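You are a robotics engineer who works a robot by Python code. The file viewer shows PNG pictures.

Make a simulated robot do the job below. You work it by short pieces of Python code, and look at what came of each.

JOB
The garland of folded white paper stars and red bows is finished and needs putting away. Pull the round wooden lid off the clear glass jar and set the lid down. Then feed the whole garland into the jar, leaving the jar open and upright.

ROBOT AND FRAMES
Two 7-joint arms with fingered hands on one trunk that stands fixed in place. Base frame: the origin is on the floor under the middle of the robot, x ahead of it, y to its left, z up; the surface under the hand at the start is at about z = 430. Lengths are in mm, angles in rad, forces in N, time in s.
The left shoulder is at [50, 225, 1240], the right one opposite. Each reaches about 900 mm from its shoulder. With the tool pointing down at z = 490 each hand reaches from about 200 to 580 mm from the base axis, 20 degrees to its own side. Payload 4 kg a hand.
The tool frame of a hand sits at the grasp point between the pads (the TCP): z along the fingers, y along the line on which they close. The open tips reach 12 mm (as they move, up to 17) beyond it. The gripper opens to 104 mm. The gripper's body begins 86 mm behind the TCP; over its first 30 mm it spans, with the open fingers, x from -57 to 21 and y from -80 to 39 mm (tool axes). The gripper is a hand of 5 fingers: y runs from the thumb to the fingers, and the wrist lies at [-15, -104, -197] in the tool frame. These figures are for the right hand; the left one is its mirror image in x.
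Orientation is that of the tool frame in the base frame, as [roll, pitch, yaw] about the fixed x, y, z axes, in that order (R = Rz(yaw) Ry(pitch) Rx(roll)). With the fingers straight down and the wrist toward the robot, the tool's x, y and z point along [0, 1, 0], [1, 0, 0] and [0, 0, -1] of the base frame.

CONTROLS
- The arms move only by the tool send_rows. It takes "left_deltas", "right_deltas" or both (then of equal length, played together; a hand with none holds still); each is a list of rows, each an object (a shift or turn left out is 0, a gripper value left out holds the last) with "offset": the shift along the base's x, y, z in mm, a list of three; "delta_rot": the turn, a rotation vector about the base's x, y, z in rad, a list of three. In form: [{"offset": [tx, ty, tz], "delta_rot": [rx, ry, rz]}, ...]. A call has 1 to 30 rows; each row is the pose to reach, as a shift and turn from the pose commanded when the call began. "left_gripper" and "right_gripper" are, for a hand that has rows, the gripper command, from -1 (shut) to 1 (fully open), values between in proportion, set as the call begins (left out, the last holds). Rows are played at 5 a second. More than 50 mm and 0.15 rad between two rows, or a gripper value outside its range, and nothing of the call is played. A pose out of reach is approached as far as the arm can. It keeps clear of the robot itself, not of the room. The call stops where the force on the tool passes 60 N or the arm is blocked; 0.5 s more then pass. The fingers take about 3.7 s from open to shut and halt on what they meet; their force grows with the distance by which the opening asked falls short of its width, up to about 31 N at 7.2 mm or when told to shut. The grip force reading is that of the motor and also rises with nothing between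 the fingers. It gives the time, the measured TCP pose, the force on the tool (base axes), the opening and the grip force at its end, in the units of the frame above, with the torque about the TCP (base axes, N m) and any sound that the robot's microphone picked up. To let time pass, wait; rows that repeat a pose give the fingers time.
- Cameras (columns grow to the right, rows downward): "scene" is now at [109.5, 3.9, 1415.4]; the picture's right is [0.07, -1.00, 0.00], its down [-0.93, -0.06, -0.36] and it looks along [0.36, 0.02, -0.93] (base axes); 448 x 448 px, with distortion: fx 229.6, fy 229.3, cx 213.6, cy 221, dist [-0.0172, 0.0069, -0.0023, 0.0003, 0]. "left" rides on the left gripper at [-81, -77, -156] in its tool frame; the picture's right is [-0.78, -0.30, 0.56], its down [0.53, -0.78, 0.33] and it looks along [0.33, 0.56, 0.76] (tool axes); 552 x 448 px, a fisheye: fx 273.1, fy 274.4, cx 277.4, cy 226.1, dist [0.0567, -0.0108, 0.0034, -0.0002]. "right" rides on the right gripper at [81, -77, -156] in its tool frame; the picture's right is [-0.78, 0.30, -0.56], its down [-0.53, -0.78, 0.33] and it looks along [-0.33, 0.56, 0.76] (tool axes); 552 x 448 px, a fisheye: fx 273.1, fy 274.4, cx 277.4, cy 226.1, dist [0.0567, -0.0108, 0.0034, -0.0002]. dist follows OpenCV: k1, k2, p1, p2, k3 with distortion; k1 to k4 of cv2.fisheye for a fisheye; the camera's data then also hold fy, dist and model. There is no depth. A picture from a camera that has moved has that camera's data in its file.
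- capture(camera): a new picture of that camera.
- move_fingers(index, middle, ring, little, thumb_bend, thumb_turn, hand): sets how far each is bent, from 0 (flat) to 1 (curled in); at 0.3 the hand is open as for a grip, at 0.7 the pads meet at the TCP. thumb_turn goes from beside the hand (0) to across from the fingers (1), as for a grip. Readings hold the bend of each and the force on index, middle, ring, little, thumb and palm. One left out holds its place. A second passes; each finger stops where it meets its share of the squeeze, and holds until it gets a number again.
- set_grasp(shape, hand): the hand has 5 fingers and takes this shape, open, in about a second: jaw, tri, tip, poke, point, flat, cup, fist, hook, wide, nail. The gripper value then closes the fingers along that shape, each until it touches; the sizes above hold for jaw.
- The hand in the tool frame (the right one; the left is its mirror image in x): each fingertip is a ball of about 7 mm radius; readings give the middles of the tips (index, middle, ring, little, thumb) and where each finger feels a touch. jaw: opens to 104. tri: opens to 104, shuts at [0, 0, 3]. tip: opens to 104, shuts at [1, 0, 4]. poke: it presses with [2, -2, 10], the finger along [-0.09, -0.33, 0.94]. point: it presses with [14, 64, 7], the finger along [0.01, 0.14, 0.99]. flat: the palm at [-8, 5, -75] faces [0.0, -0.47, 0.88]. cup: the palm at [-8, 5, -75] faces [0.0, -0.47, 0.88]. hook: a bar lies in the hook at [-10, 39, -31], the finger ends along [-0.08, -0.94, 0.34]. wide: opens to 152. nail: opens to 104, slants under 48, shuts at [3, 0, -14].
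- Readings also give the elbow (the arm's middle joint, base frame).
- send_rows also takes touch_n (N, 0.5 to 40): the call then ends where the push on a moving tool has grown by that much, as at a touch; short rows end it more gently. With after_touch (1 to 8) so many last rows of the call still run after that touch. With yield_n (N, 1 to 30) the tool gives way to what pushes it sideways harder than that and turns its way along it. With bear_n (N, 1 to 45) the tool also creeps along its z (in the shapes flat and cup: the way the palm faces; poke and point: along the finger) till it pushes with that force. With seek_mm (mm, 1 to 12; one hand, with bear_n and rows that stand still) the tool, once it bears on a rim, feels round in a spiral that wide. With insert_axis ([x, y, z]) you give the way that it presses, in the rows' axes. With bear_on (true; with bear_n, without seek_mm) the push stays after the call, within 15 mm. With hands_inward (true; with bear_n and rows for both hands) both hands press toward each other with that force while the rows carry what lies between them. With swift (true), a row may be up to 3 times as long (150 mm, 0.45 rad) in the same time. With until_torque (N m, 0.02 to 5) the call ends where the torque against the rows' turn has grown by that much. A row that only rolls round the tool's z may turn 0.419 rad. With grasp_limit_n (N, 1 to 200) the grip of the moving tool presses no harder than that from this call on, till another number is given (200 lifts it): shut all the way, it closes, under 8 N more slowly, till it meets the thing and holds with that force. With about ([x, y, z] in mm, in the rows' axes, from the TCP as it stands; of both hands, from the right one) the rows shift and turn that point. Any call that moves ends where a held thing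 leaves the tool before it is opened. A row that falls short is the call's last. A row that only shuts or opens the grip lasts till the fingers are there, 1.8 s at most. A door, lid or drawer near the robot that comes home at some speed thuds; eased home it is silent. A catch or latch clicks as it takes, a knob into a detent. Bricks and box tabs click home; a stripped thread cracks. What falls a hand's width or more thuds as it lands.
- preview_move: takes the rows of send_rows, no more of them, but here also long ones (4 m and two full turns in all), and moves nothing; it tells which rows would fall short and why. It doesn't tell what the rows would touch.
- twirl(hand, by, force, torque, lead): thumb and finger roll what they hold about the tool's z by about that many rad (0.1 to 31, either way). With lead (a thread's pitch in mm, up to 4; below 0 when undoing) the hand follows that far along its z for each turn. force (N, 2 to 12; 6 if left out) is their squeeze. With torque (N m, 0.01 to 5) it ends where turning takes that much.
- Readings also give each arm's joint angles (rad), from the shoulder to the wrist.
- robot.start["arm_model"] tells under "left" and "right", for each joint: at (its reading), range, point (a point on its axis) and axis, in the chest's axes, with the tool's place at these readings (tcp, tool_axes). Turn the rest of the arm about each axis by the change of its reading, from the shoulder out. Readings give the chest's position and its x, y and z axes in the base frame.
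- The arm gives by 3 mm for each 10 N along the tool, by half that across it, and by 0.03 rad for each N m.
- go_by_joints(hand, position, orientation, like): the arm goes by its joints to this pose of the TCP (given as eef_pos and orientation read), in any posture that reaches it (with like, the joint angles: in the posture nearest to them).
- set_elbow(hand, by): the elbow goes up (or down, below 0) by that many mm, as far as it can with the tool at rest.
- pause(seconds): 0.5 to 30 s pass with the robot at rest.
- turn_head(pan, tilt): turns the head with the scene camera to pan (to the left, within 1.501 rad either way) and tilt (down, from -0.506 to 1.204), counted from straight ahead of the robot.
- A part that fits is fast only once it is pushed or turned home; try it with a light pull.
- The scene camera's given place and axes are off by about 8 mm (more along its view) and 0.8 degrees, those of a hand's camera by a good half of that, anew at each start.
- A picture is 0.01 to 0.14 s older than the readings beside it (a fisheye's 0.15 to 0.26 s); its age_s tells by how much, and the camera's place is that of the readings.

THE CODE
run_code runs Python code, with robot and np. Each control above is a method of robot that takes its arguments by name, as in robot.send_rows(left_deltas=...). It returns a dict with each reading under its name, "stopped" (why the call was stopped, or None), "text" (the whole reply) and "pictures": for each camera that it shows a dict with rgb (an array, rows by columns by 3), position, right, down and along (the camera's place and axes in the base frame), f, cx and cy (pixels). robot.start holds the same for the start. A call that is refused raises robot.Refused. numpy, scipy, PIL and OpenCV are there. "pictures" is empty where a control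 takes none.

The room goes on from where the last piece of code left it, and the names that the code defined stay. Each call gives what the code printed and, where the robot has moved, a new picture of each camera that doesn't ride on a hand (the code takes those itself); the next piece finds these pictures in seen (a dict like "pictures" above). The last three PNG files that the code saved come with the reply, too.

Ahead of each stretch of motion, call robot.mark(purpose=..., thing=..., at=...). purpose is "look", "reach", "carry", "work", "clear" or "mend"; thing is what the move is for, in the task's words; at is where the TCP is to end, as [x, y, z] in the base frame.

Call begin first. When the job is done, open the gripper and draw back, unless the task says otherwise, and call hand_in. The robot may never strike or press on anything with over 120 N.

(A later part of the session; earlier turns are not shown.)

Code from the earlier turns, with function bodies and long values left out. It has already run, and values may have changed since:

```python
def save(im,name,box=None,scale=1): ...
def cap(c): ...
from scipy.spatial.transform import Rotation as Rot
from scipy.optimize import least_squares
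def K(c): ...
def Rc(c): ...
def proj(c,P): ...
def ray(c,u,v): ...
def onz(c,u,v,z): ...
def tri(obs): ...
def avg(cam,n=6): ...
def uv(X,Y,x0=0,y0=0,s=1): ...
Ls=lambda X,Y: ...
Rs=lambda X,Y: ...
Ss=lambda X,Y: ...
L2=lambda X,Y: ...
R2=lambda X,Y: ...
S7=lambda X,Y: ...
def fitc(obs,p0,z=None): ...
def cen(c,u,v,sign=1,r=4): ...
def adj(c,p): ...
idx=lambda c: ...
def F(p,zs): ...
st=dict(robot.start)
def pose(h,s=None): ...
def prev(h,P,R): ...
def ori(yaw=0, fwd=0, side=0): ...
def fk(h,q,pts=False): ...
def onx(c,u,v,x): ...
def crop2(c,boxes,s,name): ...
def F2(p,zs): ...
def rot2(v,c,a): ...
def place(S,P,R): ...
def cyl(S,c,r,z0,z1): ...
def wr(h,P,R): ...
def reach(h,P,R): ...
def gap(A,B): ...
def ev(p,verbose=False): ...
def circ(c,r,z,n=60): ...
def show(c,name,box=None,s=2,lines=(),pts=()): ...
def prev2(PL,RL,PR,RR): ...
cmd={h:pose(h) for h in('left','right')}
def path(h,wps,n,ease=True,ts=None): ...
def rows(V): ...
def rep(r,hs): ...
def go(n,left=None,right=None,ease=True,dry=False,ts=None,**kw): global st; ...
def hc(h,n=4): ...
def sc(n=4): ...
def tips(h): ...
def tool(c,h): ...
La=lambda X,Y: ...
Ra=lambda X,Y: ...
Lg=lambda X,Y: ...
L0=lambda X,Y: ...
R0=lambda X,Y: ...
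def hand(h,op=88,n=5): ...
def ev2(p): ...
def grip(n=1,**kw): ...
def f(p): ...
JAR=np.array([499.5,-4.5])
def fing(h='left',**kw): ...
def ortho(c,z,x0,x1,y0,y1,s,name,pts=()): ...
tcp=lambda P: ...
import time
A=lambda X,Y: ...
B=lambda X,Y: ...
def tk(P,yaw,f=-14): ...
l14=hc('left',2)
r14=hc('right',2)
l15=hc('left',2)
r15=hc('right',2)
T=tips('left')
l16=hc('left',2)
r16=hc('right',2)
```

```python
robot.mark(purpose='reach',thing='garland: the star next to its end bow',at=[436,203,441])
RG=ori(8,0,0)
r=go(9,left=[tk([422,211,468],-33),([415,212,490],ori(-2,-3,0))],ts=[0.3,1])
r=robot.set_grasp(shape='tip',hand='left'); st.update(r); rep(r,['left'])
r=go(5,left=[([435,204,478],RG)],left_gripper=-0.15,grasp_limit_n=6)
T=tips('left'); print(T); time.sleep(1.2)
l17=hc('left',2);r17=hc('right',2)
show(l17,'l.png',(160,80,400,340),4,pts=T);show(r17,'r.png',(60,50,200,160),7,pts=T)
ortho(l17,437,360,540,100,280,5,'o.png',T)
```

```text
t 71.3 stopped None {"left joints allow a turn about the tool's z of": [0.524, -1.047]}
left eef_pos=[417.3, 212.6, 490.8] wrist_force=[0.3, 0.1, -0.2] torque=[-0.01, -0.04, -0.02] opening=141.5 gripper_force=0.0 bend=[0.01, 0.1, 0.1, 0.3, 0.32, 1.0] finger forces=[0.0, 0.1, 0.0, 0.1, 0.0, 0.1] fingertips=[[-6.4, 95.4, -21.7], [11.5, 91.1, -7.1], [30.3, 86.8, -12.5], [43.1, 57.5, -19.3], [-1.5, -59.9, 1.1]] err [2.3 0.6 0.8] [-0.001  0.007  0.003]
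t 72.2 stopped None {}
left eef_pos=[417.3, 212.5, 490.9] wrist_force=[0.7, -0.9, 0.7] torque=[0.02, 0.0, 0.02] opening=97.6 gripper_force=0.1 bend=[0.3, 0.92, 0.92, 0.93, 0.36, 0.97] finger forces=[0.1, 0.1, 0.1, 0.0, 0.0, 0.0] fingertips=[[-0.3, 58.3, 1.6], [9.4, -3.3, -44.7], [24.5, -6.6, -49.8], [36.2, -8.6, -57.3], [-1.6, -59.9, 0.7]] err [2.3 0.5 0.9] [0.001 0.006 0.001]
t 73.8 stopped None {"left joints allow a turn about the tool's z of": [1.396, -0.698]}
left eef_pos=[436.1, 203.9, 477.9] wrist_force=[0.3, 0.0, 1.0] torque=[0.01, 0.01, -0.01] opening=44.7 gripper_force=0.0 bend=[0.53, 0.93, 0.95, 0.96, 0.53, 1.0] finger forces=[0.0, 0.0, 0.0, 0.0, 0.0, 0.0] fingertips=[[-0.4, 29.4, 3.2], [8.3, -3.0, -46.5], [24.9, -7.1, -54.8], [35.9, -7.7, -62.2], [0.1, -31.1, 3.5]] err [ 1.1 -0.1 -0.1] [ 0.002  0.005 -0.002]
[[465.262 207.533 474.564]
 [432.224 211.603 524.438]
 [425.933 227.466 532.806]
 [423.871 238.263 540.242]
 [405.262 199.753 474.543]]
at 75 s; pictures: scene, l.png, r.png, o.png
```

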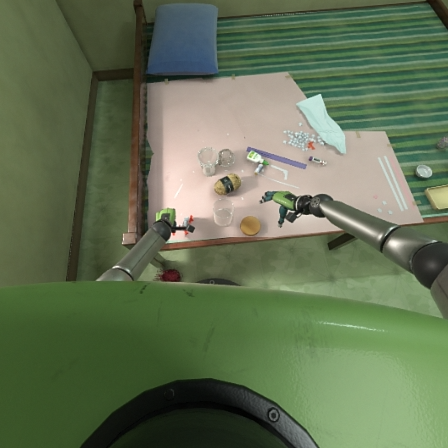

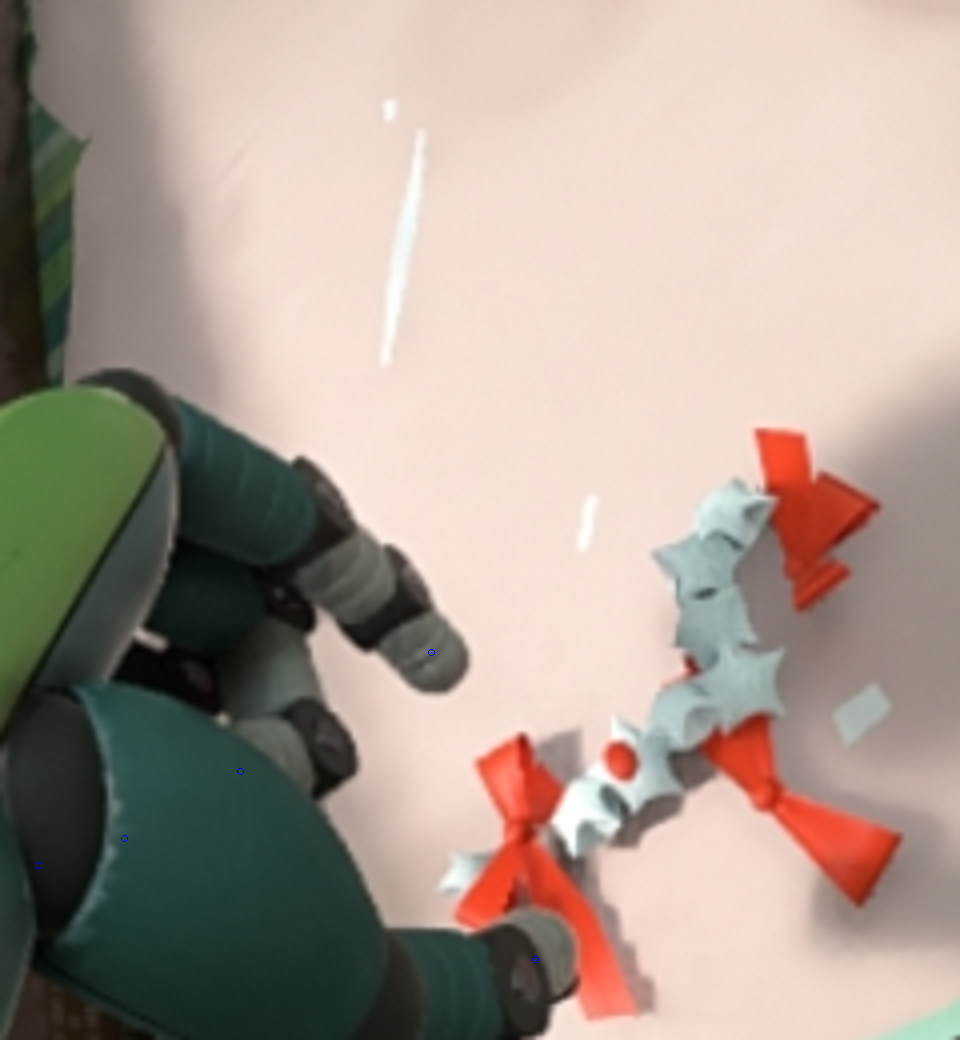

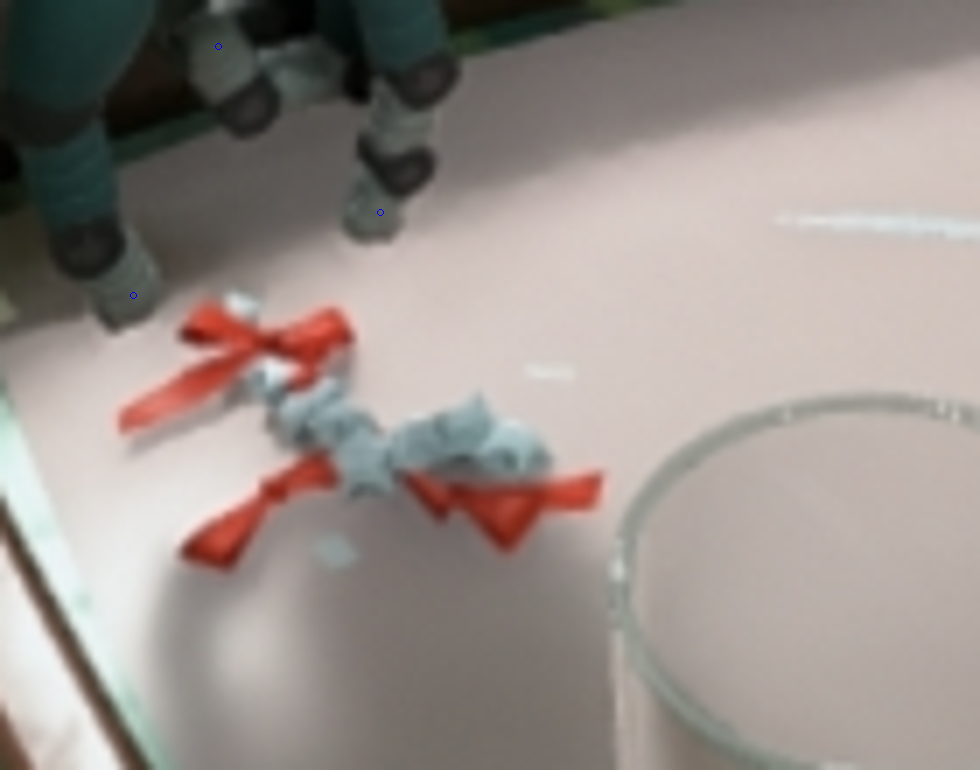

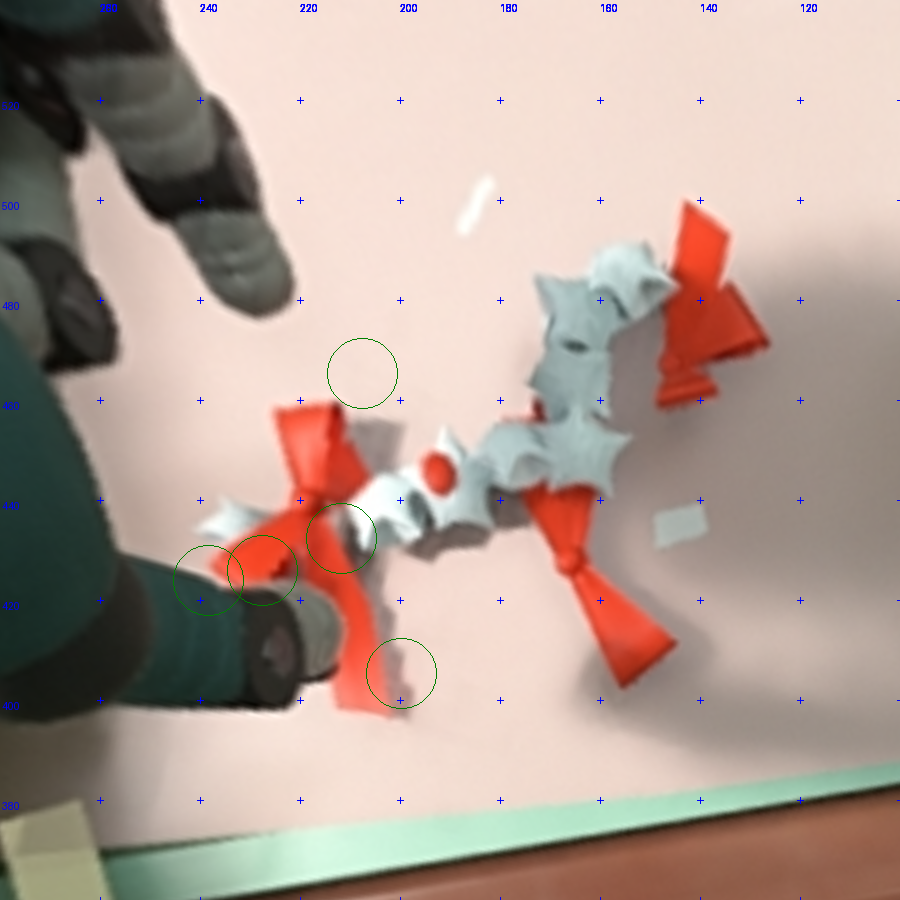

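```python
A=lambda X,Y:(l17,*uv(X,Y,160,80,4));B=lambda X,Y:(r17,*uv(X,Y,60,50,7))
for n,a,b in[('s6',(587,815),(272,382)),('s5',(640,770),(305,410)),('knot',(517,828),(272,342)),('end',(462,872),(240,305)),('s3',(745,685),(362,460))]: print(n,tri([A(*a),B(*b)]))
RG=ori(10,0,0); PG=np.array([438.5,200.5,441]); print(reach('left',PG,RG))
r=go(7,left=[(PG+[0,0,18],RG),(PG,RG)],left_gripper=-0.46,touch_n=3)
T=tips('left'); print(T); time.sleep(0.3)
l18=hc('left',2);r18=hc('right',2)
show(l18,'l.png',(200,120,400,340),5,pts=T);show(r18,'r.png',(60,50,200,160),7,pts=T)
```

```text
s6 (array([435.149, 200.544, 439.889]), [array([1. , 1.4]), array([ 0.7, -0.5])])
s5 (array([440.138, 187.667, 439.025]), [array([0.8, 1.2]), array([ 0.5, -0.4])])
knot (array([438.469, 216.9  , 439.225]), [array([0.9, 1.2]), array([ 0.6, -0.5])])
end (array([433.052, 229.771, 443.069]), [array([0.6, 0.8]), array([ 0.4, -0.3])])
s3 (array([447.484, 162.165, 440.552]), [array([0.4, 0.6]), array([ 0.3, -0.2])])
665.9837558070077
t 80.0 stopped stopped in row 7 (left hand): the force on the tool changed by as much as was asked; the commanded pose now lies on the row's line, as far along as the tool got {'left_touch': [[-3.2, 22.9, 11.5], None, None, None, None], "left joints allow a turn about the tool's z of": [0.873, -0.524], 'stopped in row 7 (left hand)': "the force on the tool changed by as much as was asked; the commanded pose now lies on the row's line, as far along as the tool got"}
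left eef_pos=[438.4, 199.9, 443.1] wrist_force=[-0.7, -0.9, 0.7] torque=[0.02, -0.04, -0.02] opening=27.0 gripper_force=0.0 bend=[0.59, 0.93, 0.95, 0.96, 0.6, 1.0] finger forces=[0.6, 0.0, 0.0, 0.0, 0.1, 0.1] fingertips=[[-0.7, 20.8, 4.8], [9.6, -2.9, -47.3], [24.9, -7.1, -54.8], [35.9, -7.7, -62.2], [0.0, -21.2, 3.8]] err [0. 0. 0.] [0. 0. 0.]
[[458.992 202.718 438.182]
 [434.202 208.826 490.435]
 [427.529 223.192 497.989]
 [425.128 233.926 505.414]
 [417.481 196.334 439.419]]
at 81 s; pictures: scene, l.png, r.png
```

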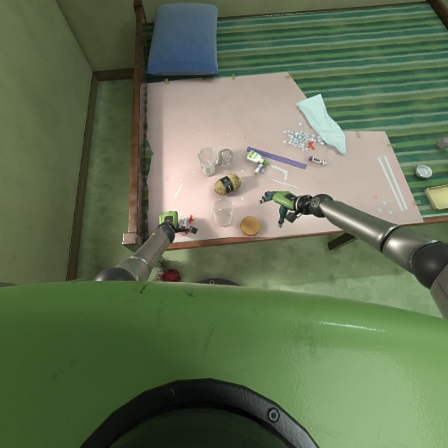

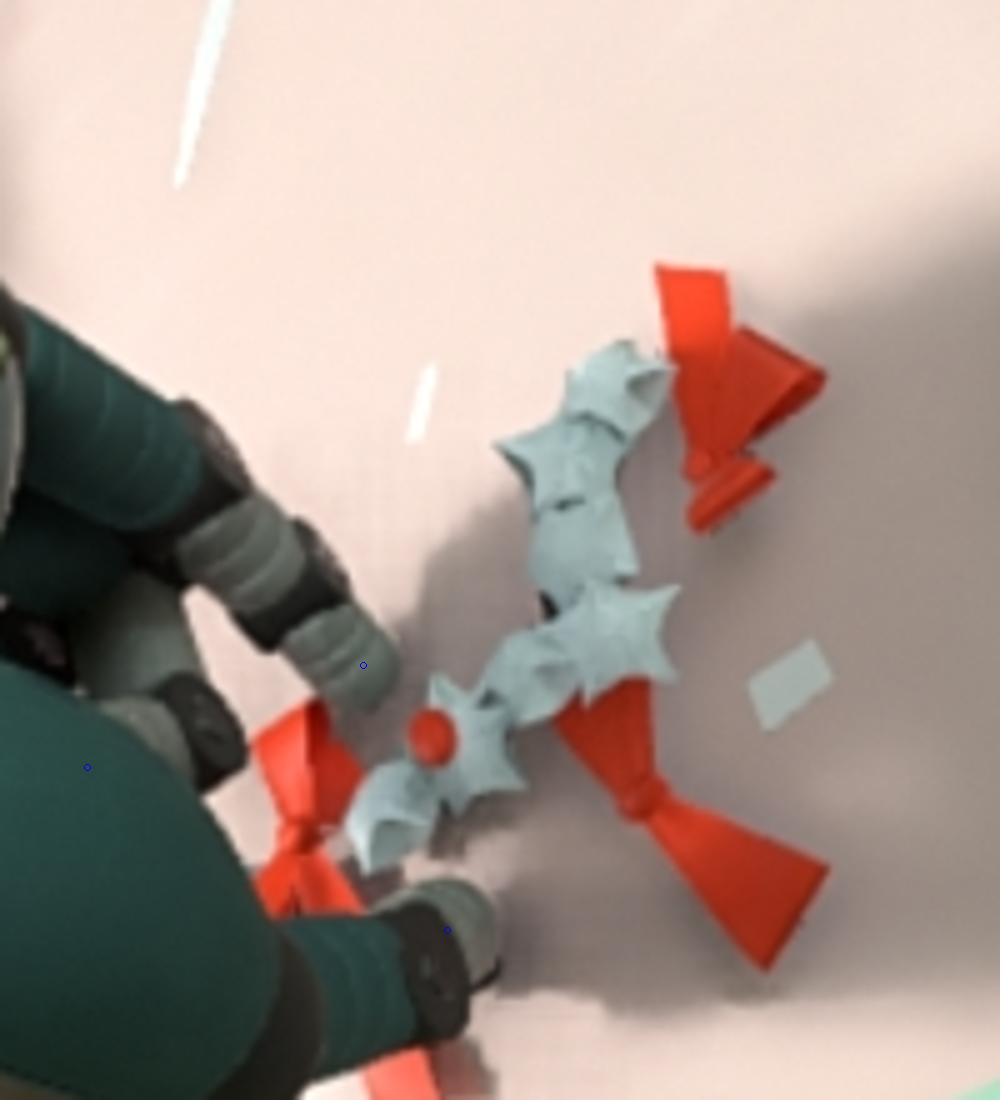

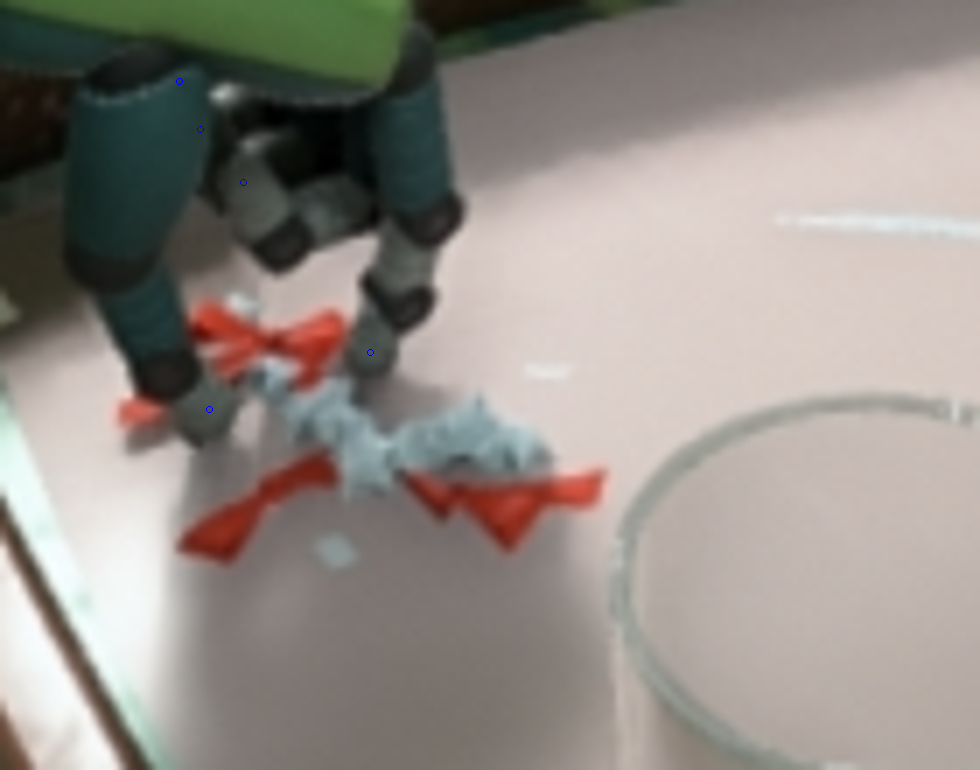

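```python
grip(left_gripper=-1,grasp_limit_n=5)
T=tips('left'); print(T); time.sleep(0.3)
l19=hc('left',2);r19=hc('right',2)
show(l19,'l.png',(200,120,400,340),5,pts=T);show(r19,'r.png',(60,50,200,160),7,pts=T)
```

```text
t 84.2 stopped None {'left_mean force': [0.08, 0.16, 1.0], 'left_touch': [[-1.7, 7.0, 4.8], None, None, None, [-0.4, -7.1, 2.8]], 'right_mean force': [-0.07, 0.1, 0.18], "left joints allow a turn about the tool's z of": [0.873, -0.524]}
left eef_pos=[437.7, 200.6, 442.7] wrist_force=[-1.0, 0.1, 0.6] torque=[-0.03, 0.01, 0.01] opening=9.5 gripper_force=5.6 bend=[0.66, 0.96, 0.98, 0.99, 0.66, 1.0] finger forces=[6.1, 0.0, 0.0, 0.0, 5.5, 0.1] fingertips=[[-1.5, 11.6, 3.8], [8.2, -3.5, -52.1], [24.7, -7.3, -59.5], [35.7, -6.6, -65.7], [-0.3, -11.8, 3.1]] err [-0.7  0.7 -0.4] [0.    0.    0.002]
[[449.364 201.102 438.832]
 [433.159 208.031 494.835]
 [426.647 223.635 502.289]
 [425.499 234.587 508.507]
 [426.106 198.297 439.665]]
at 85 s; pictures: scene, l.png, r.png
```

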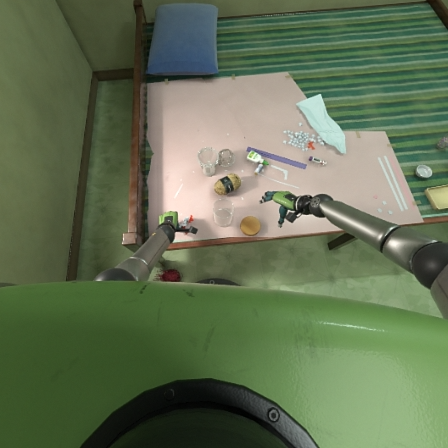

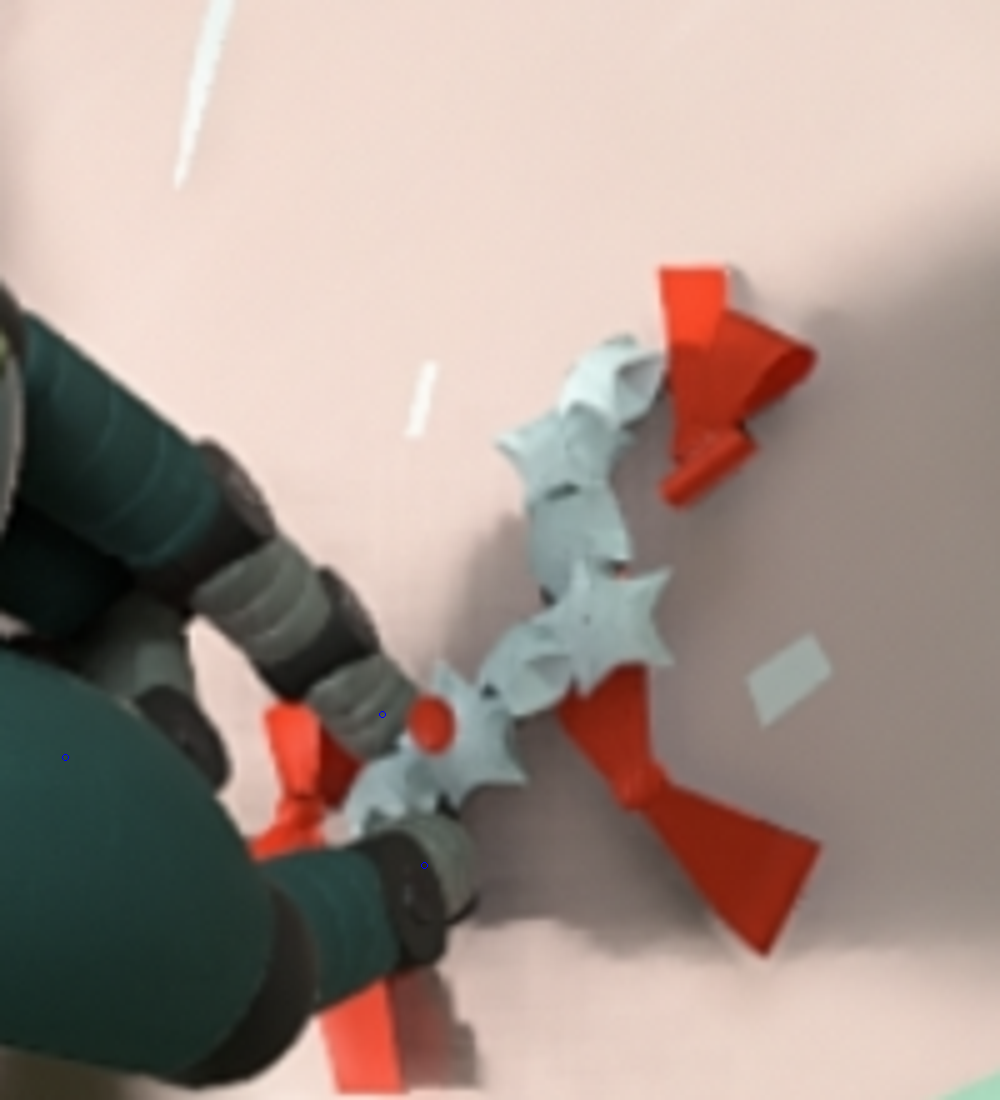

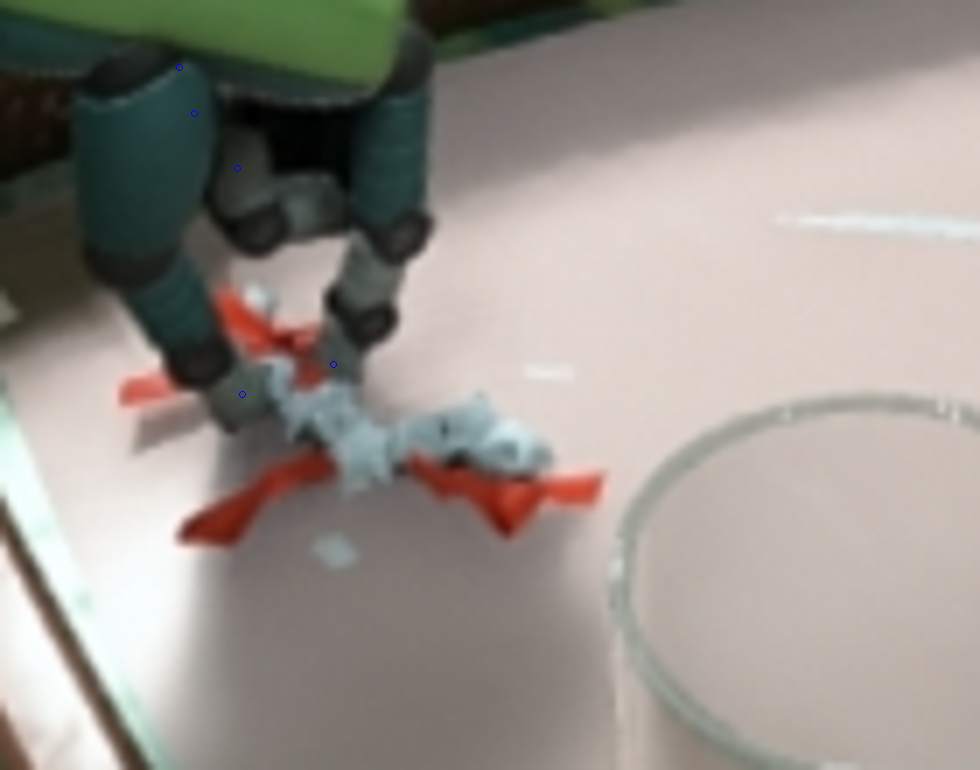

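```python
robot.mark(purpose='carry',thing='garland: into the glass jar',at=[499,-8,530])
r=go(12,left=[([439,192,500],ori(7,0,3)),([452,110,630],ori(-20,0,18))])
T=tips('left'); time.sleep(1.0)
l20=hc('left',1);r20=hc('right',1);s20=sc(1)
show(l20,'l.png',pts=T);show(r20,'r.png',pts=T);show(s20,'s.png',(150,160,270,260),7,pts=T)
```

```text
t 87.7 stopped None {'left_touch': [[-1.1, 7.4, 4.2], None, None, None, [-0.5, -6.2, 3.0]], "left joints allow a turn about the tool's z of": [3.491, -0.873]}
left eef_pos=[452.9, 111.0, 629.6] wrist_force=[-0.1, 0.0, -0.4] torque=[0.0, 0.02, 0.0] opening=6.9 gripper_force=5.4 bend=[0.65, 1.0, 1.0, 1.0, 0.67, 1.0] finger forces=[5.0, 0.1, 0.1, 0.1, 5.0, 0.0] fingertips=[[-1.8, 12.2, 4.5], [8.5, -3.3, -56.8], [25.6, -4.8, -65.0], [36.4, -5.4, -68.9], [-1.6, -12.4, 3.0]] err [ 0.9  1.  -0.4] [-0.008  0.002  0.   ]
at 89 s; pictures: scene, l.png, r.png, s.png
```

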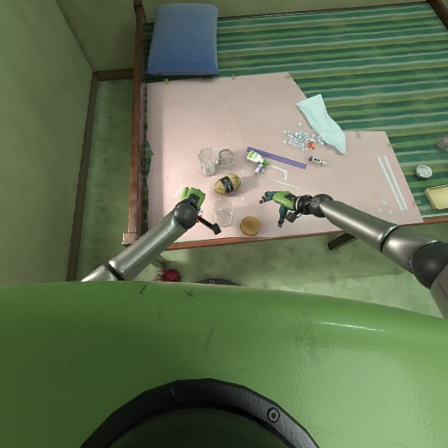

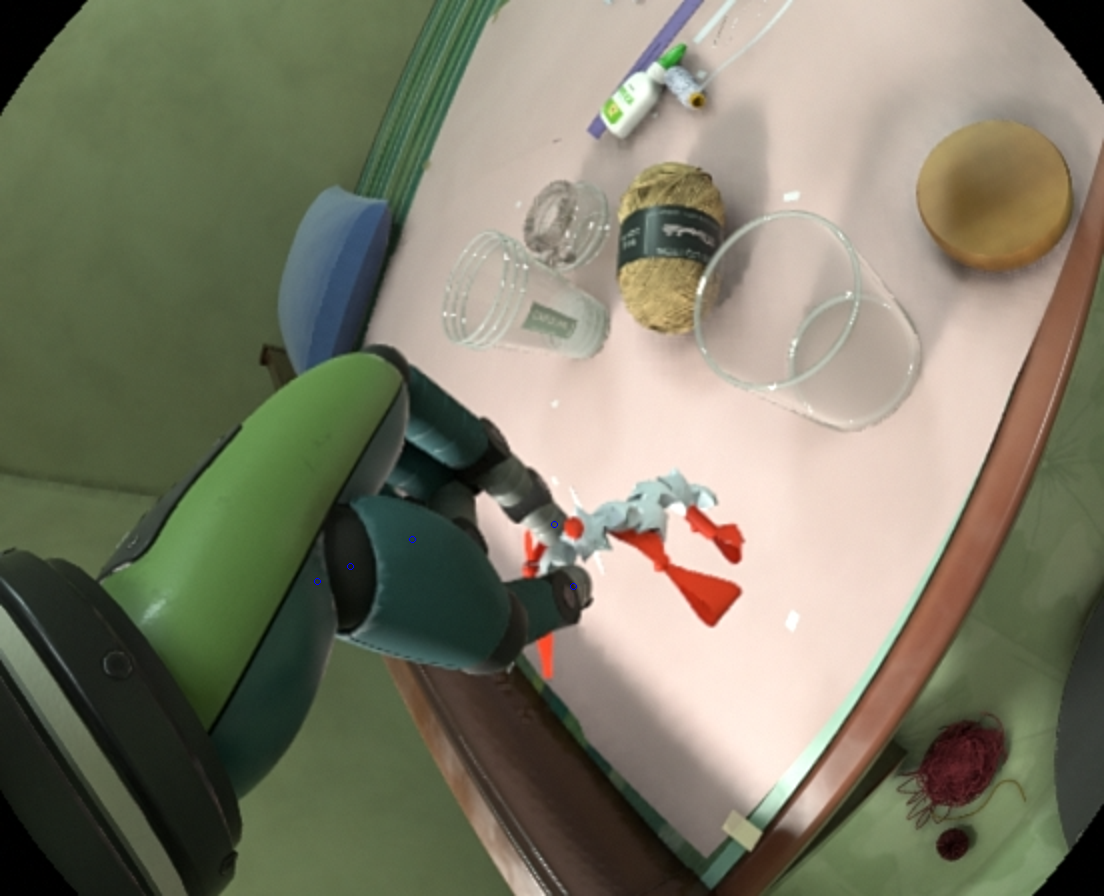

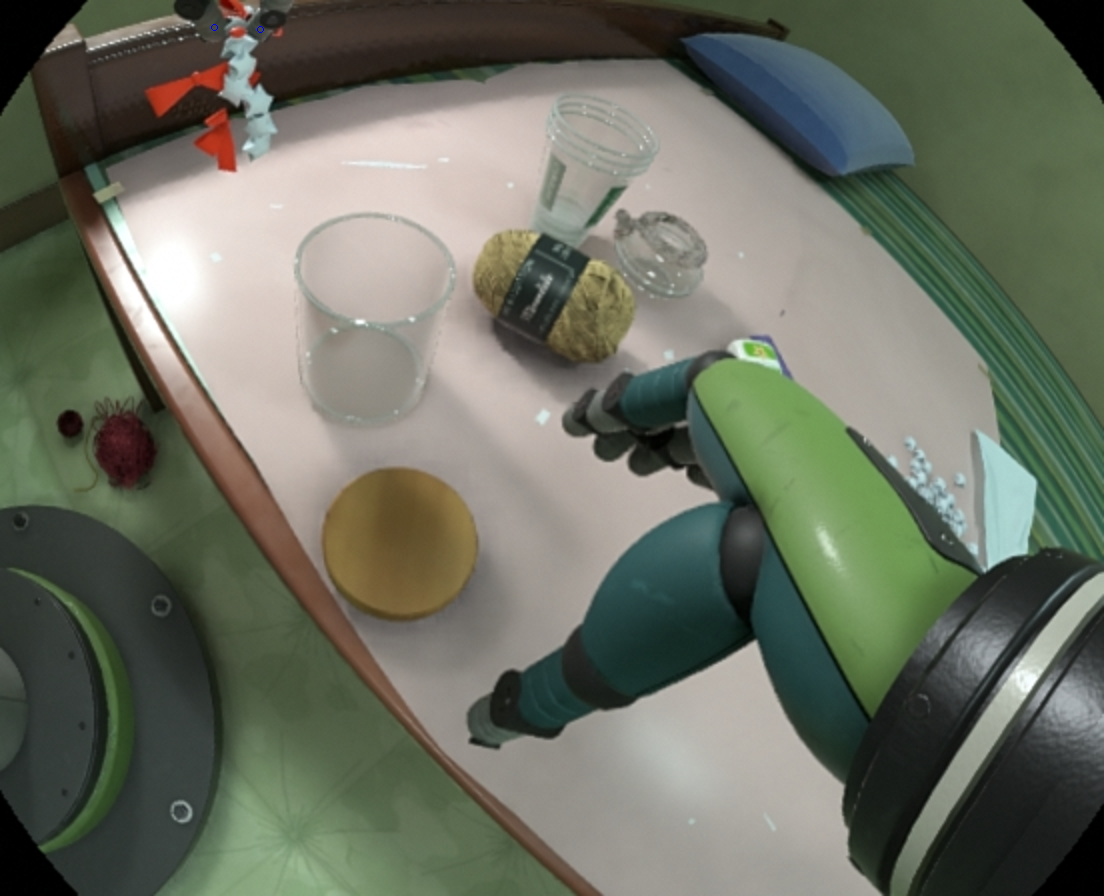

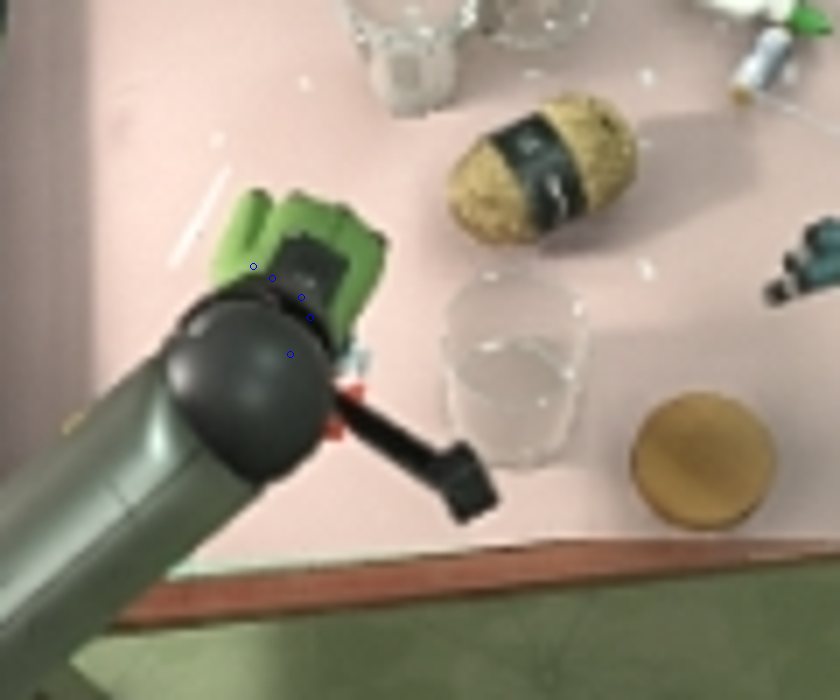

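```python
l21=hc('left',2);r21=hc('right',2)
show(l21,'l.png',(240,215,390,350),7);show(r21,'r.png',(55,0,165,100),9)
A=lambda X,Y:(l20,*uv(X,Y,0,0,2));B=lambda X,Y:(r20,*uv(X,Y,0,0,2))
p,R=pose('left'); Ry=Rot.from_euler('z',20,degrees=True)
for n,a,b in[('red',(573,527),(238,30)),('s3',(650,510),(236,90)),('s1',(680,488),(260,125)),('s0',(703,497),(256,145)),('k2',(661,563),(195,79)),('t2a',(740,590),(158,116)),('t2b',(711,625),(147,90)),('w3',(735,555),(198,140)),('t3',(738,530),(228,169))]:
    P,e=tri([A(*a),B(*b)]); print(n,P,Ry.apply(P-p),e)
O=[A(*x) for x in[(697,315),(725,240),(790,212),(845,240),(857,300),(830,355),(770,387),(720,370)]]+[B(*x) for x in[(297,262),(330,220),(375,213),(430,235),(453,275),(425,315),(370,324),(320,307)]]
r=least_squares(f,[*JAR,531,42]); print(r.x,r.fun.round(1))
```

```text
red [450.241  97.332 630.215] [  2.176 -13.753   0.615] [array([0.5, 0.2]), array([ 0.2, -0.2])]
s3 [447.484  85.943 601.525] [  3.481 -25.399 -28.075] [array([1.6, 0.6]), array([ 0.8, -0.8])]
s1 [458.56   80.748 579.205] [ 15.665 -26.492 -50.395] [array([-0., -0.]), array([-0. ,  0.1])]
s0 [456.173  81.698 565.792] [ 13.098 -26.415 -63.808] [array([-0.3, -0.2]), array([-0.2,  0.2])]
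k2 [427.19   93.103 608.687] [-18.039 -25.611 -20.913] [array([1.7, 0.7]), array([ 0.9, -0.8])]
t2a [405.343  85.91  595.349] [-36.108 -39.842 -34.251] [array([1.4, 0.6]), array([ 0.7, -0.6])]
t2b [401.779  96.3   606.173] [-43.01  -31.298 -23.427] [array([1. , 0.5]), array([ 0.5, -0.4])]
w3 [424.782  86.743 574.411] [-18.126 -32.411 -55.189] [array([0.4, 0.2]), array([ 0.2, -0.2])]
t3 [440.982  86.548 551.024] [ -2.836 -27.053 -78.576] [array([0.9, 0.4]), array([ 0.5, -0.5])]
[498.364  -5.27  535.061  43.67 ] [ 0.4  2.7 -0.3 -1.3 -1.  -0.3  0.3 -0.2  0.1  0.6 -0.  -2.1 -0.8  0.3
  0.6  1.2]
at 91 s; pictures: l.png, r.png
```

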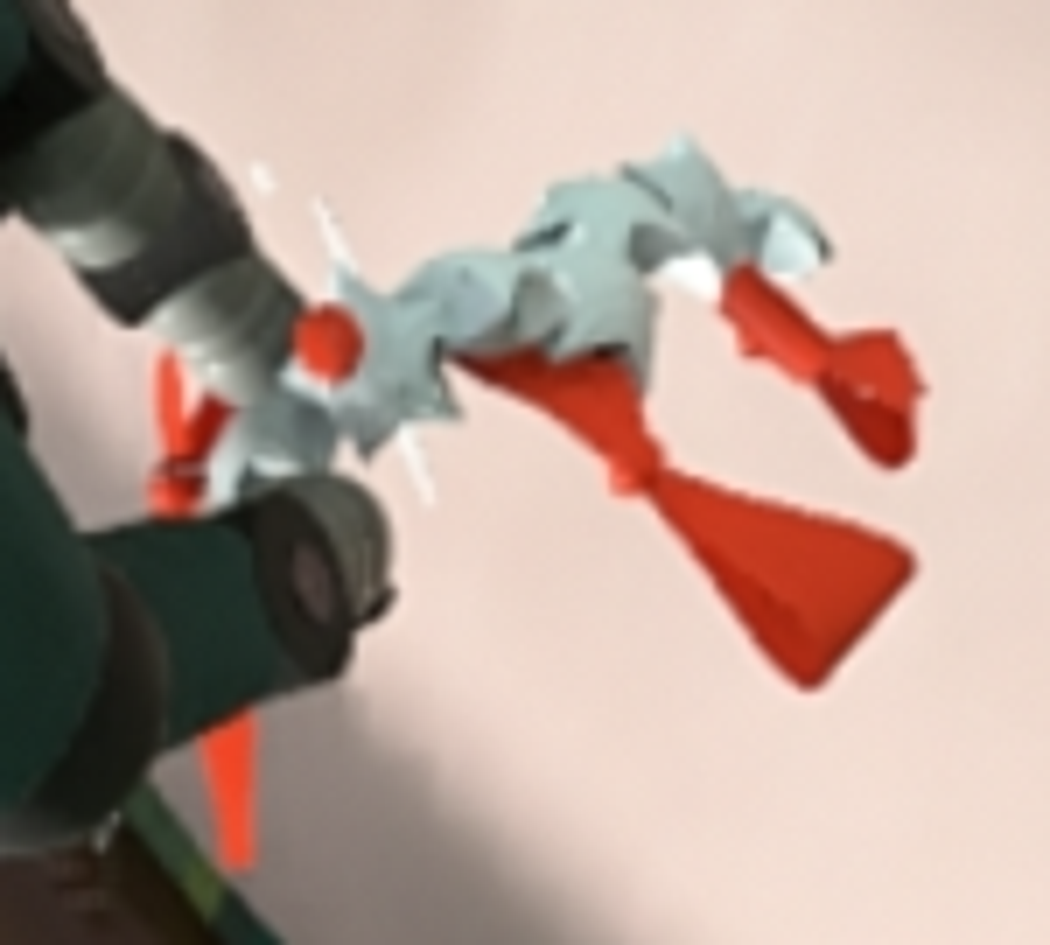

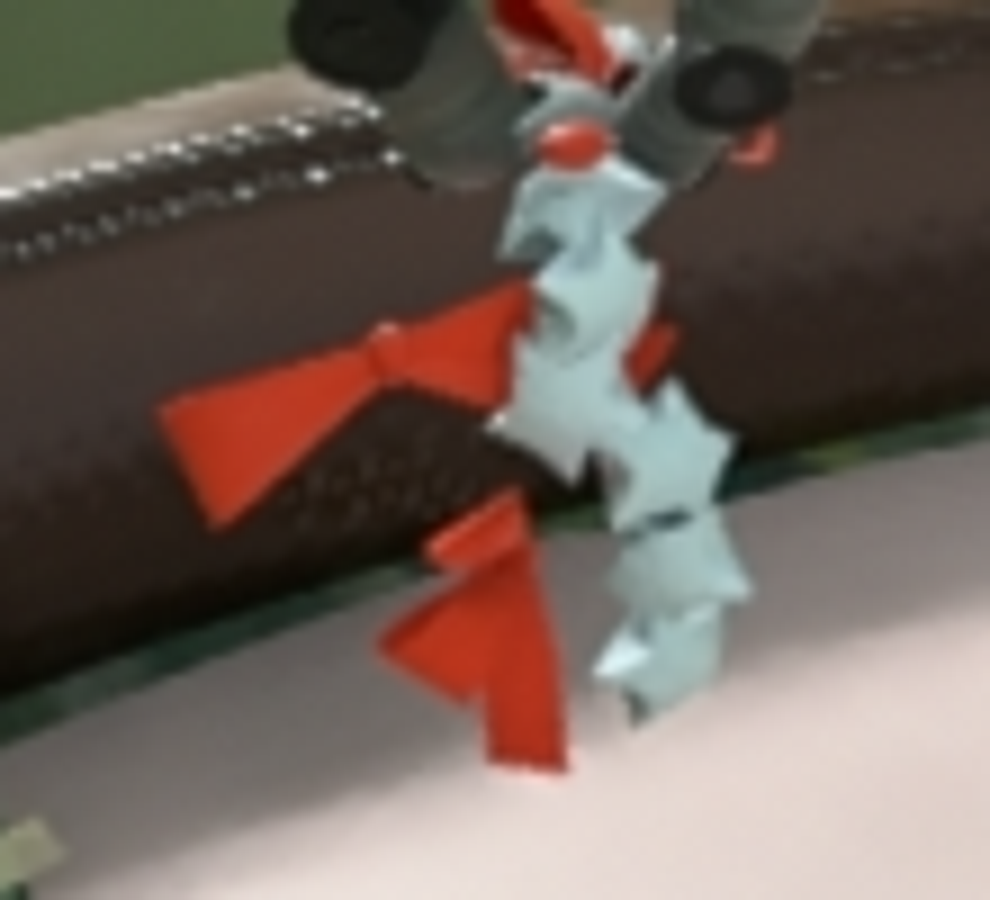

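```python
YAW=-55; RF=ori(YAW,0,33); Rz=Rot.from_euler('z',YAW,degrees=True)
over=lambda a,b,z:np.r_[JAR,z]-Rz.apply([a,b,0])
print(over(-10,-21,622),prev('left',over(-8,3,520),RF)['text'],reach('left',over(-8,3,520),RF))
W=[([490,50,636],ori(-42,0,28)),(over(-10,-21,626),RF)]
go(10,left=W,dry=True)
```

```text
[522.438  -0.646 622.   ] every row is in reach
left fingertips at the last pose, as now bent (base frame): [[509.0, -22.0, 516.0], [479.0, -25.0, 572.0], [487.0, -17.0, 587.0], [491.0, -13.0, 597.0], [495.0, -3.0, 516.0]] 663.6561896772129
every row is in reach
left fingertips at the last pose, as now bent (base frame): [[530.0, -9.0, 621.0], [501.0, -12.0, 677.0], [509.0, -4.0, 692.0], [513.0, 1.0, 703.0], [517.0, 10.0, 622.0]]
left max step 17.377211510797675 0.08946201804327795
gap [177. 174. 171. 167. 162. 158. 143. 129. 118. 110.] 
jar [[ 99.  95.  89.  84.  81.  80.  78.  75.  72.  70.]
 [107. 107. 107. 107. 107. 107. 107. 107. 107. 107.]]
at 93 s; pictures: scene
```

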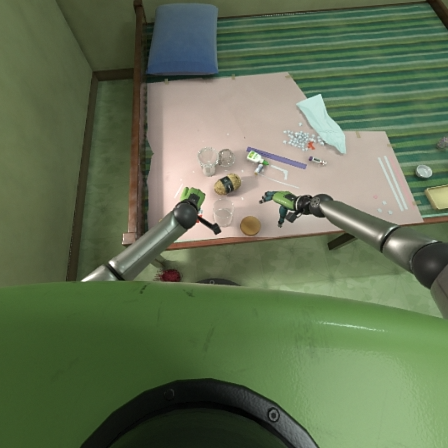

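```python
W=[([488,52,638],ori(-42,0,28)),(over(-10,-21,628),RF),(over(-10,-21,592),RF)]
go(14,left=W)
T=tips('left'); time.sleep(0.6)
l22=hc('left',1);r22=hc('right',1)
ln=[circ(JAR,44,531)]
show(l22,'l.png',(220,160,440,380),4.5,pts=T,lines=ln);show(r22,'r.png',(110,0,290,220),4.5,pts=T,lines=ln)
```

```text
t 98.6 stopped None {'left_touch': [[-1.9, 7.3, 5.3], None, None, None, [-1.0, -7.2, 2.8]], "left joints allow a turn about the tool's z of": [1.571, -0.524]}
left eef_pos=[523.5, -0.8, 592.5] wrist_force=[0.6, 0.3, -0.2] torque=[0.02, -0.01, 0.01] opening=7.9 gripper_force=4.9 bend=[0.66, 1.0, 1.0, 1.0, 0.67, 1.0] finger forces=[5.6, 0.0, 0.0, 0.0, 5.5, 0.0] fingertips=[[-1.0, 11.2, 4.1], [8.5, -3.3, -56.8], [25.6, -4.8, -65.0], [36.4, -5.4, -68.9], [-1.6, -12.4, 3.0]] err [ 1.062 -0.154  0.5  ] [-0.002  0.001 -0.002]
at 99 s; pictures: scene, l.png, r.png
```

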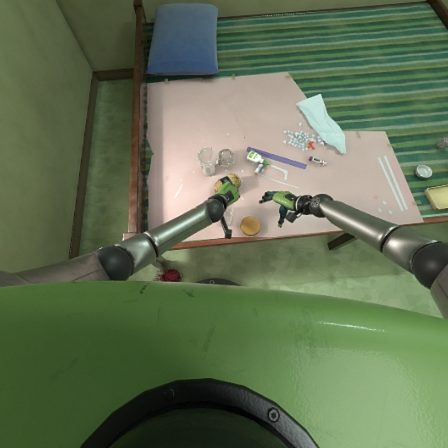

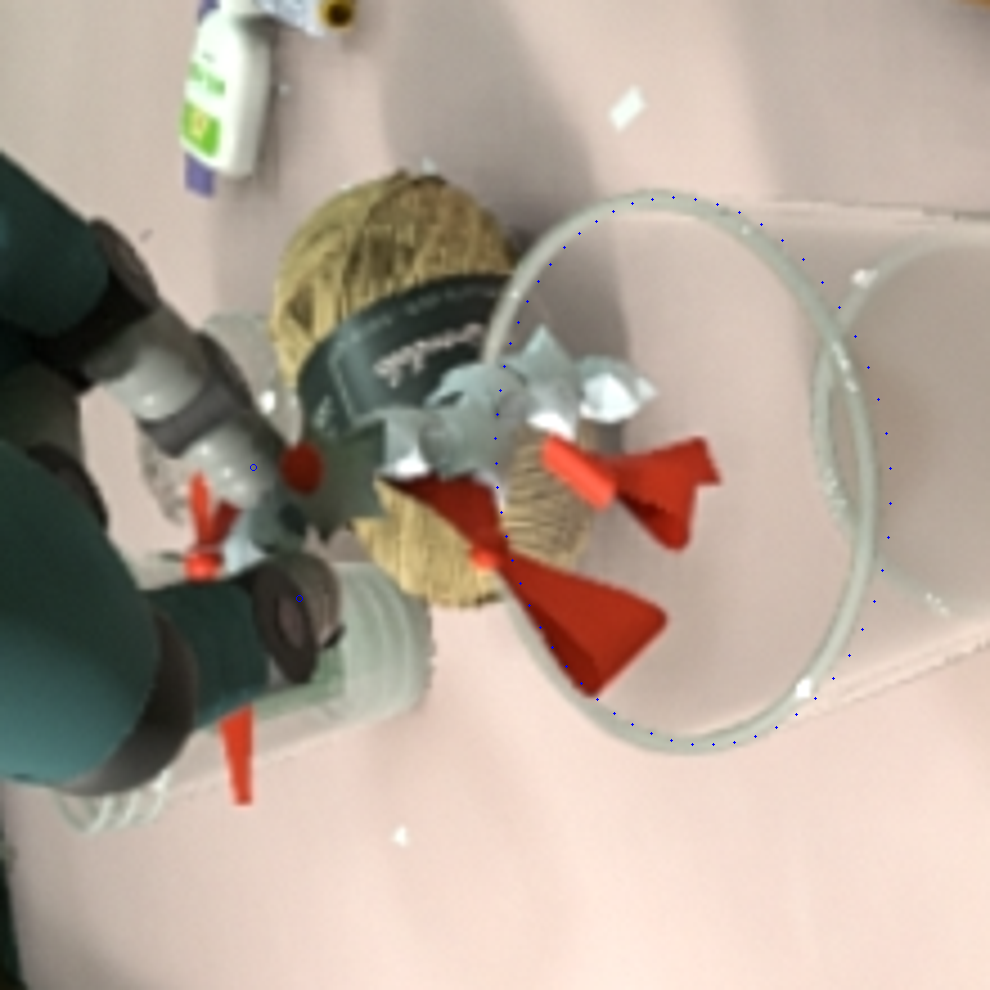

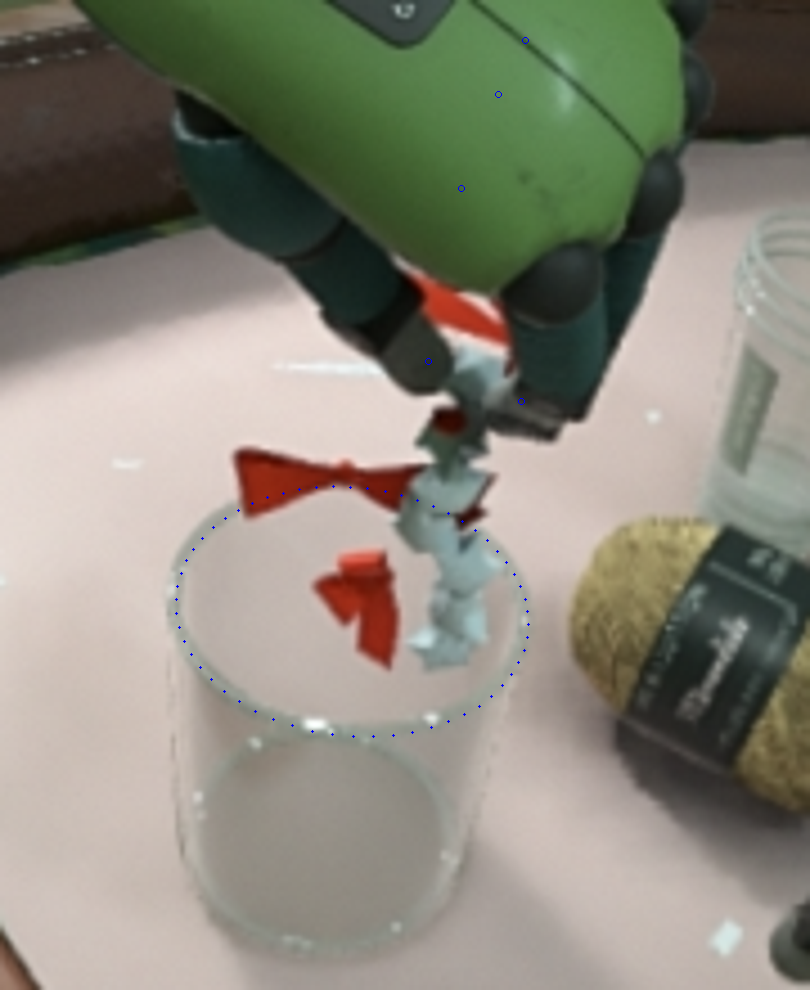

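```python
A=lambda X,Y:(l22,*uv(X,Y,220,160,4.5));B=lambda X,Y:(r22,*uv(X,Y,110,0,4.5))
for n,a,b in[('red',(302,467),(449,420)),('s0',(612,390),(443,645)),('s1',(545,380),(460,612)),('k2',(485,555),(345,470)),('t2a',(665,620),(248,515)),('t2b',(592,695),(238,452)),('t3',(712,462),(378,660))]:
    P,e=tri([A(*a),B(*b)]); print(n,P,Rz.inv().apply(P-np.r_[JAR,531]),e)
O=[A(*x) for x in[(487,400),(540,255),(660,198),(780,260),(868,480),(810,680),(690,747),(560,660)]]+[B(*x) for x in[(171,590),(215,510),(500,545),(525,620),(470,700),(350,730),(230,690)]]
r=least_squares(f,[*JAR,531,42]); print(r.x,r.fun.round(1))
for b in(5,15,25):
    c,u,v=A(243,800); d=ray(c,u,v); p,R=pose('left'); n=Rz.apply([0,1,0]); t=((p-c['position'])@n+b)/(d@n); print('tail1',Rz.inv().apply(c['position']+t*d-p))
```

```text
red [512.117 -10.735 589.151] [12.344  6.759 58.151] [array([ 1.4, -0.8]), array([ 0.3, -1. ])]
s0 [519.365 -17.931 521.917] [22.397  8.569 -9.083] [array([ 0.8, -0.4]), array([ 0.3, -0.5])]
s1 [520.31  -20.622 536.363] [25.143  7.8    5.363] [array([ 1.1, -0.6]), array([ 0.4, -0.8])]
k2 [496.09    2.636 568.825] [-7.801  1.3   37.825] [array([ 1.7, -0.9]), array([ 0.5, -1.1])]
t2a [477.045  12.114 552.69 ] [-26.489  -8.865  21.69 ] [array([ 1.4, -0.7]), array([ 0.4, -0.8])]
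t2b [476.816  19.683 566.239] [-32.821  -4.711  35.239] [array([ 2., -1.]), array([ 0.5, -1.2])]
t3 [509.617  -4.138 506.542] [  5.507   8.495 -24.458] [array([ 1.2, -0.5]), array([ 0.4, -0.7])]
[497.608  -5.631 535.975  43.142] [-0.3  0.3 -0.7 -1.5 -1.3 -0.7  0.7 -1.9  0.6  1.4  0.8  0.1  0.3  1.4
  0.8]
tail1 [-39.019   5.     12.875]
tail1 [-36.671  15.      8.391]
tail1 [-34.323  25.      3.906]
at 99 s; pictures: none, as the robot has not moved
```

```python
JAR=np.array([498.8,-4.8])
r=go(10,left=[(over(-9,-14,552),RF),(over(-6,2,530),RF)],touch_n=2.5)
T=tips('left'); time.sleep(0.4)
l23=hc('left',1);r23=hc('right',1);s23=sc(2)
show(l23,'l.png',(200,160,420,380),4.5,pts=T);show(r23,'r.png',(110,40,290,220),5,pts=T);show(s23,'s.png',(190,175,260,245),12,pts=T)
```

```text
t 104.8 stopped None {'left_touch': [[-2.2, 6.8, 5.2], None, None, None, [-1.5, -6.7, 3.1]], "left joints allow a turn about the tool's z of": [0.0, -0.175]}
left eef_pos=[499.5, -10.5, 529.1] wrist_force=[1.2, -0.1, -0.9] torque=[-0.03, -0.06, 0.01] opening=7.9 gripper_force=4.9 bend=[0.65, 1.0, 1.0, 1.0, 0.67, 1.0] finger forces=[6.4, 0.0, 0.0, 0.0, 5.1, 0.0] fingertips=[[-1.7, 12.4, 4.3], [8.5, -3.3, -56.8], [25.6, -4.8, -65.0], [36.4, -5.4, -68.9], [-1.6, -12.4, 3.0]] err [-1.103  0.362 -0.9  ] [-0.002  0.001 -0.002]
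at 106 s; pictures: scene, l.png, r.png, s.png
```

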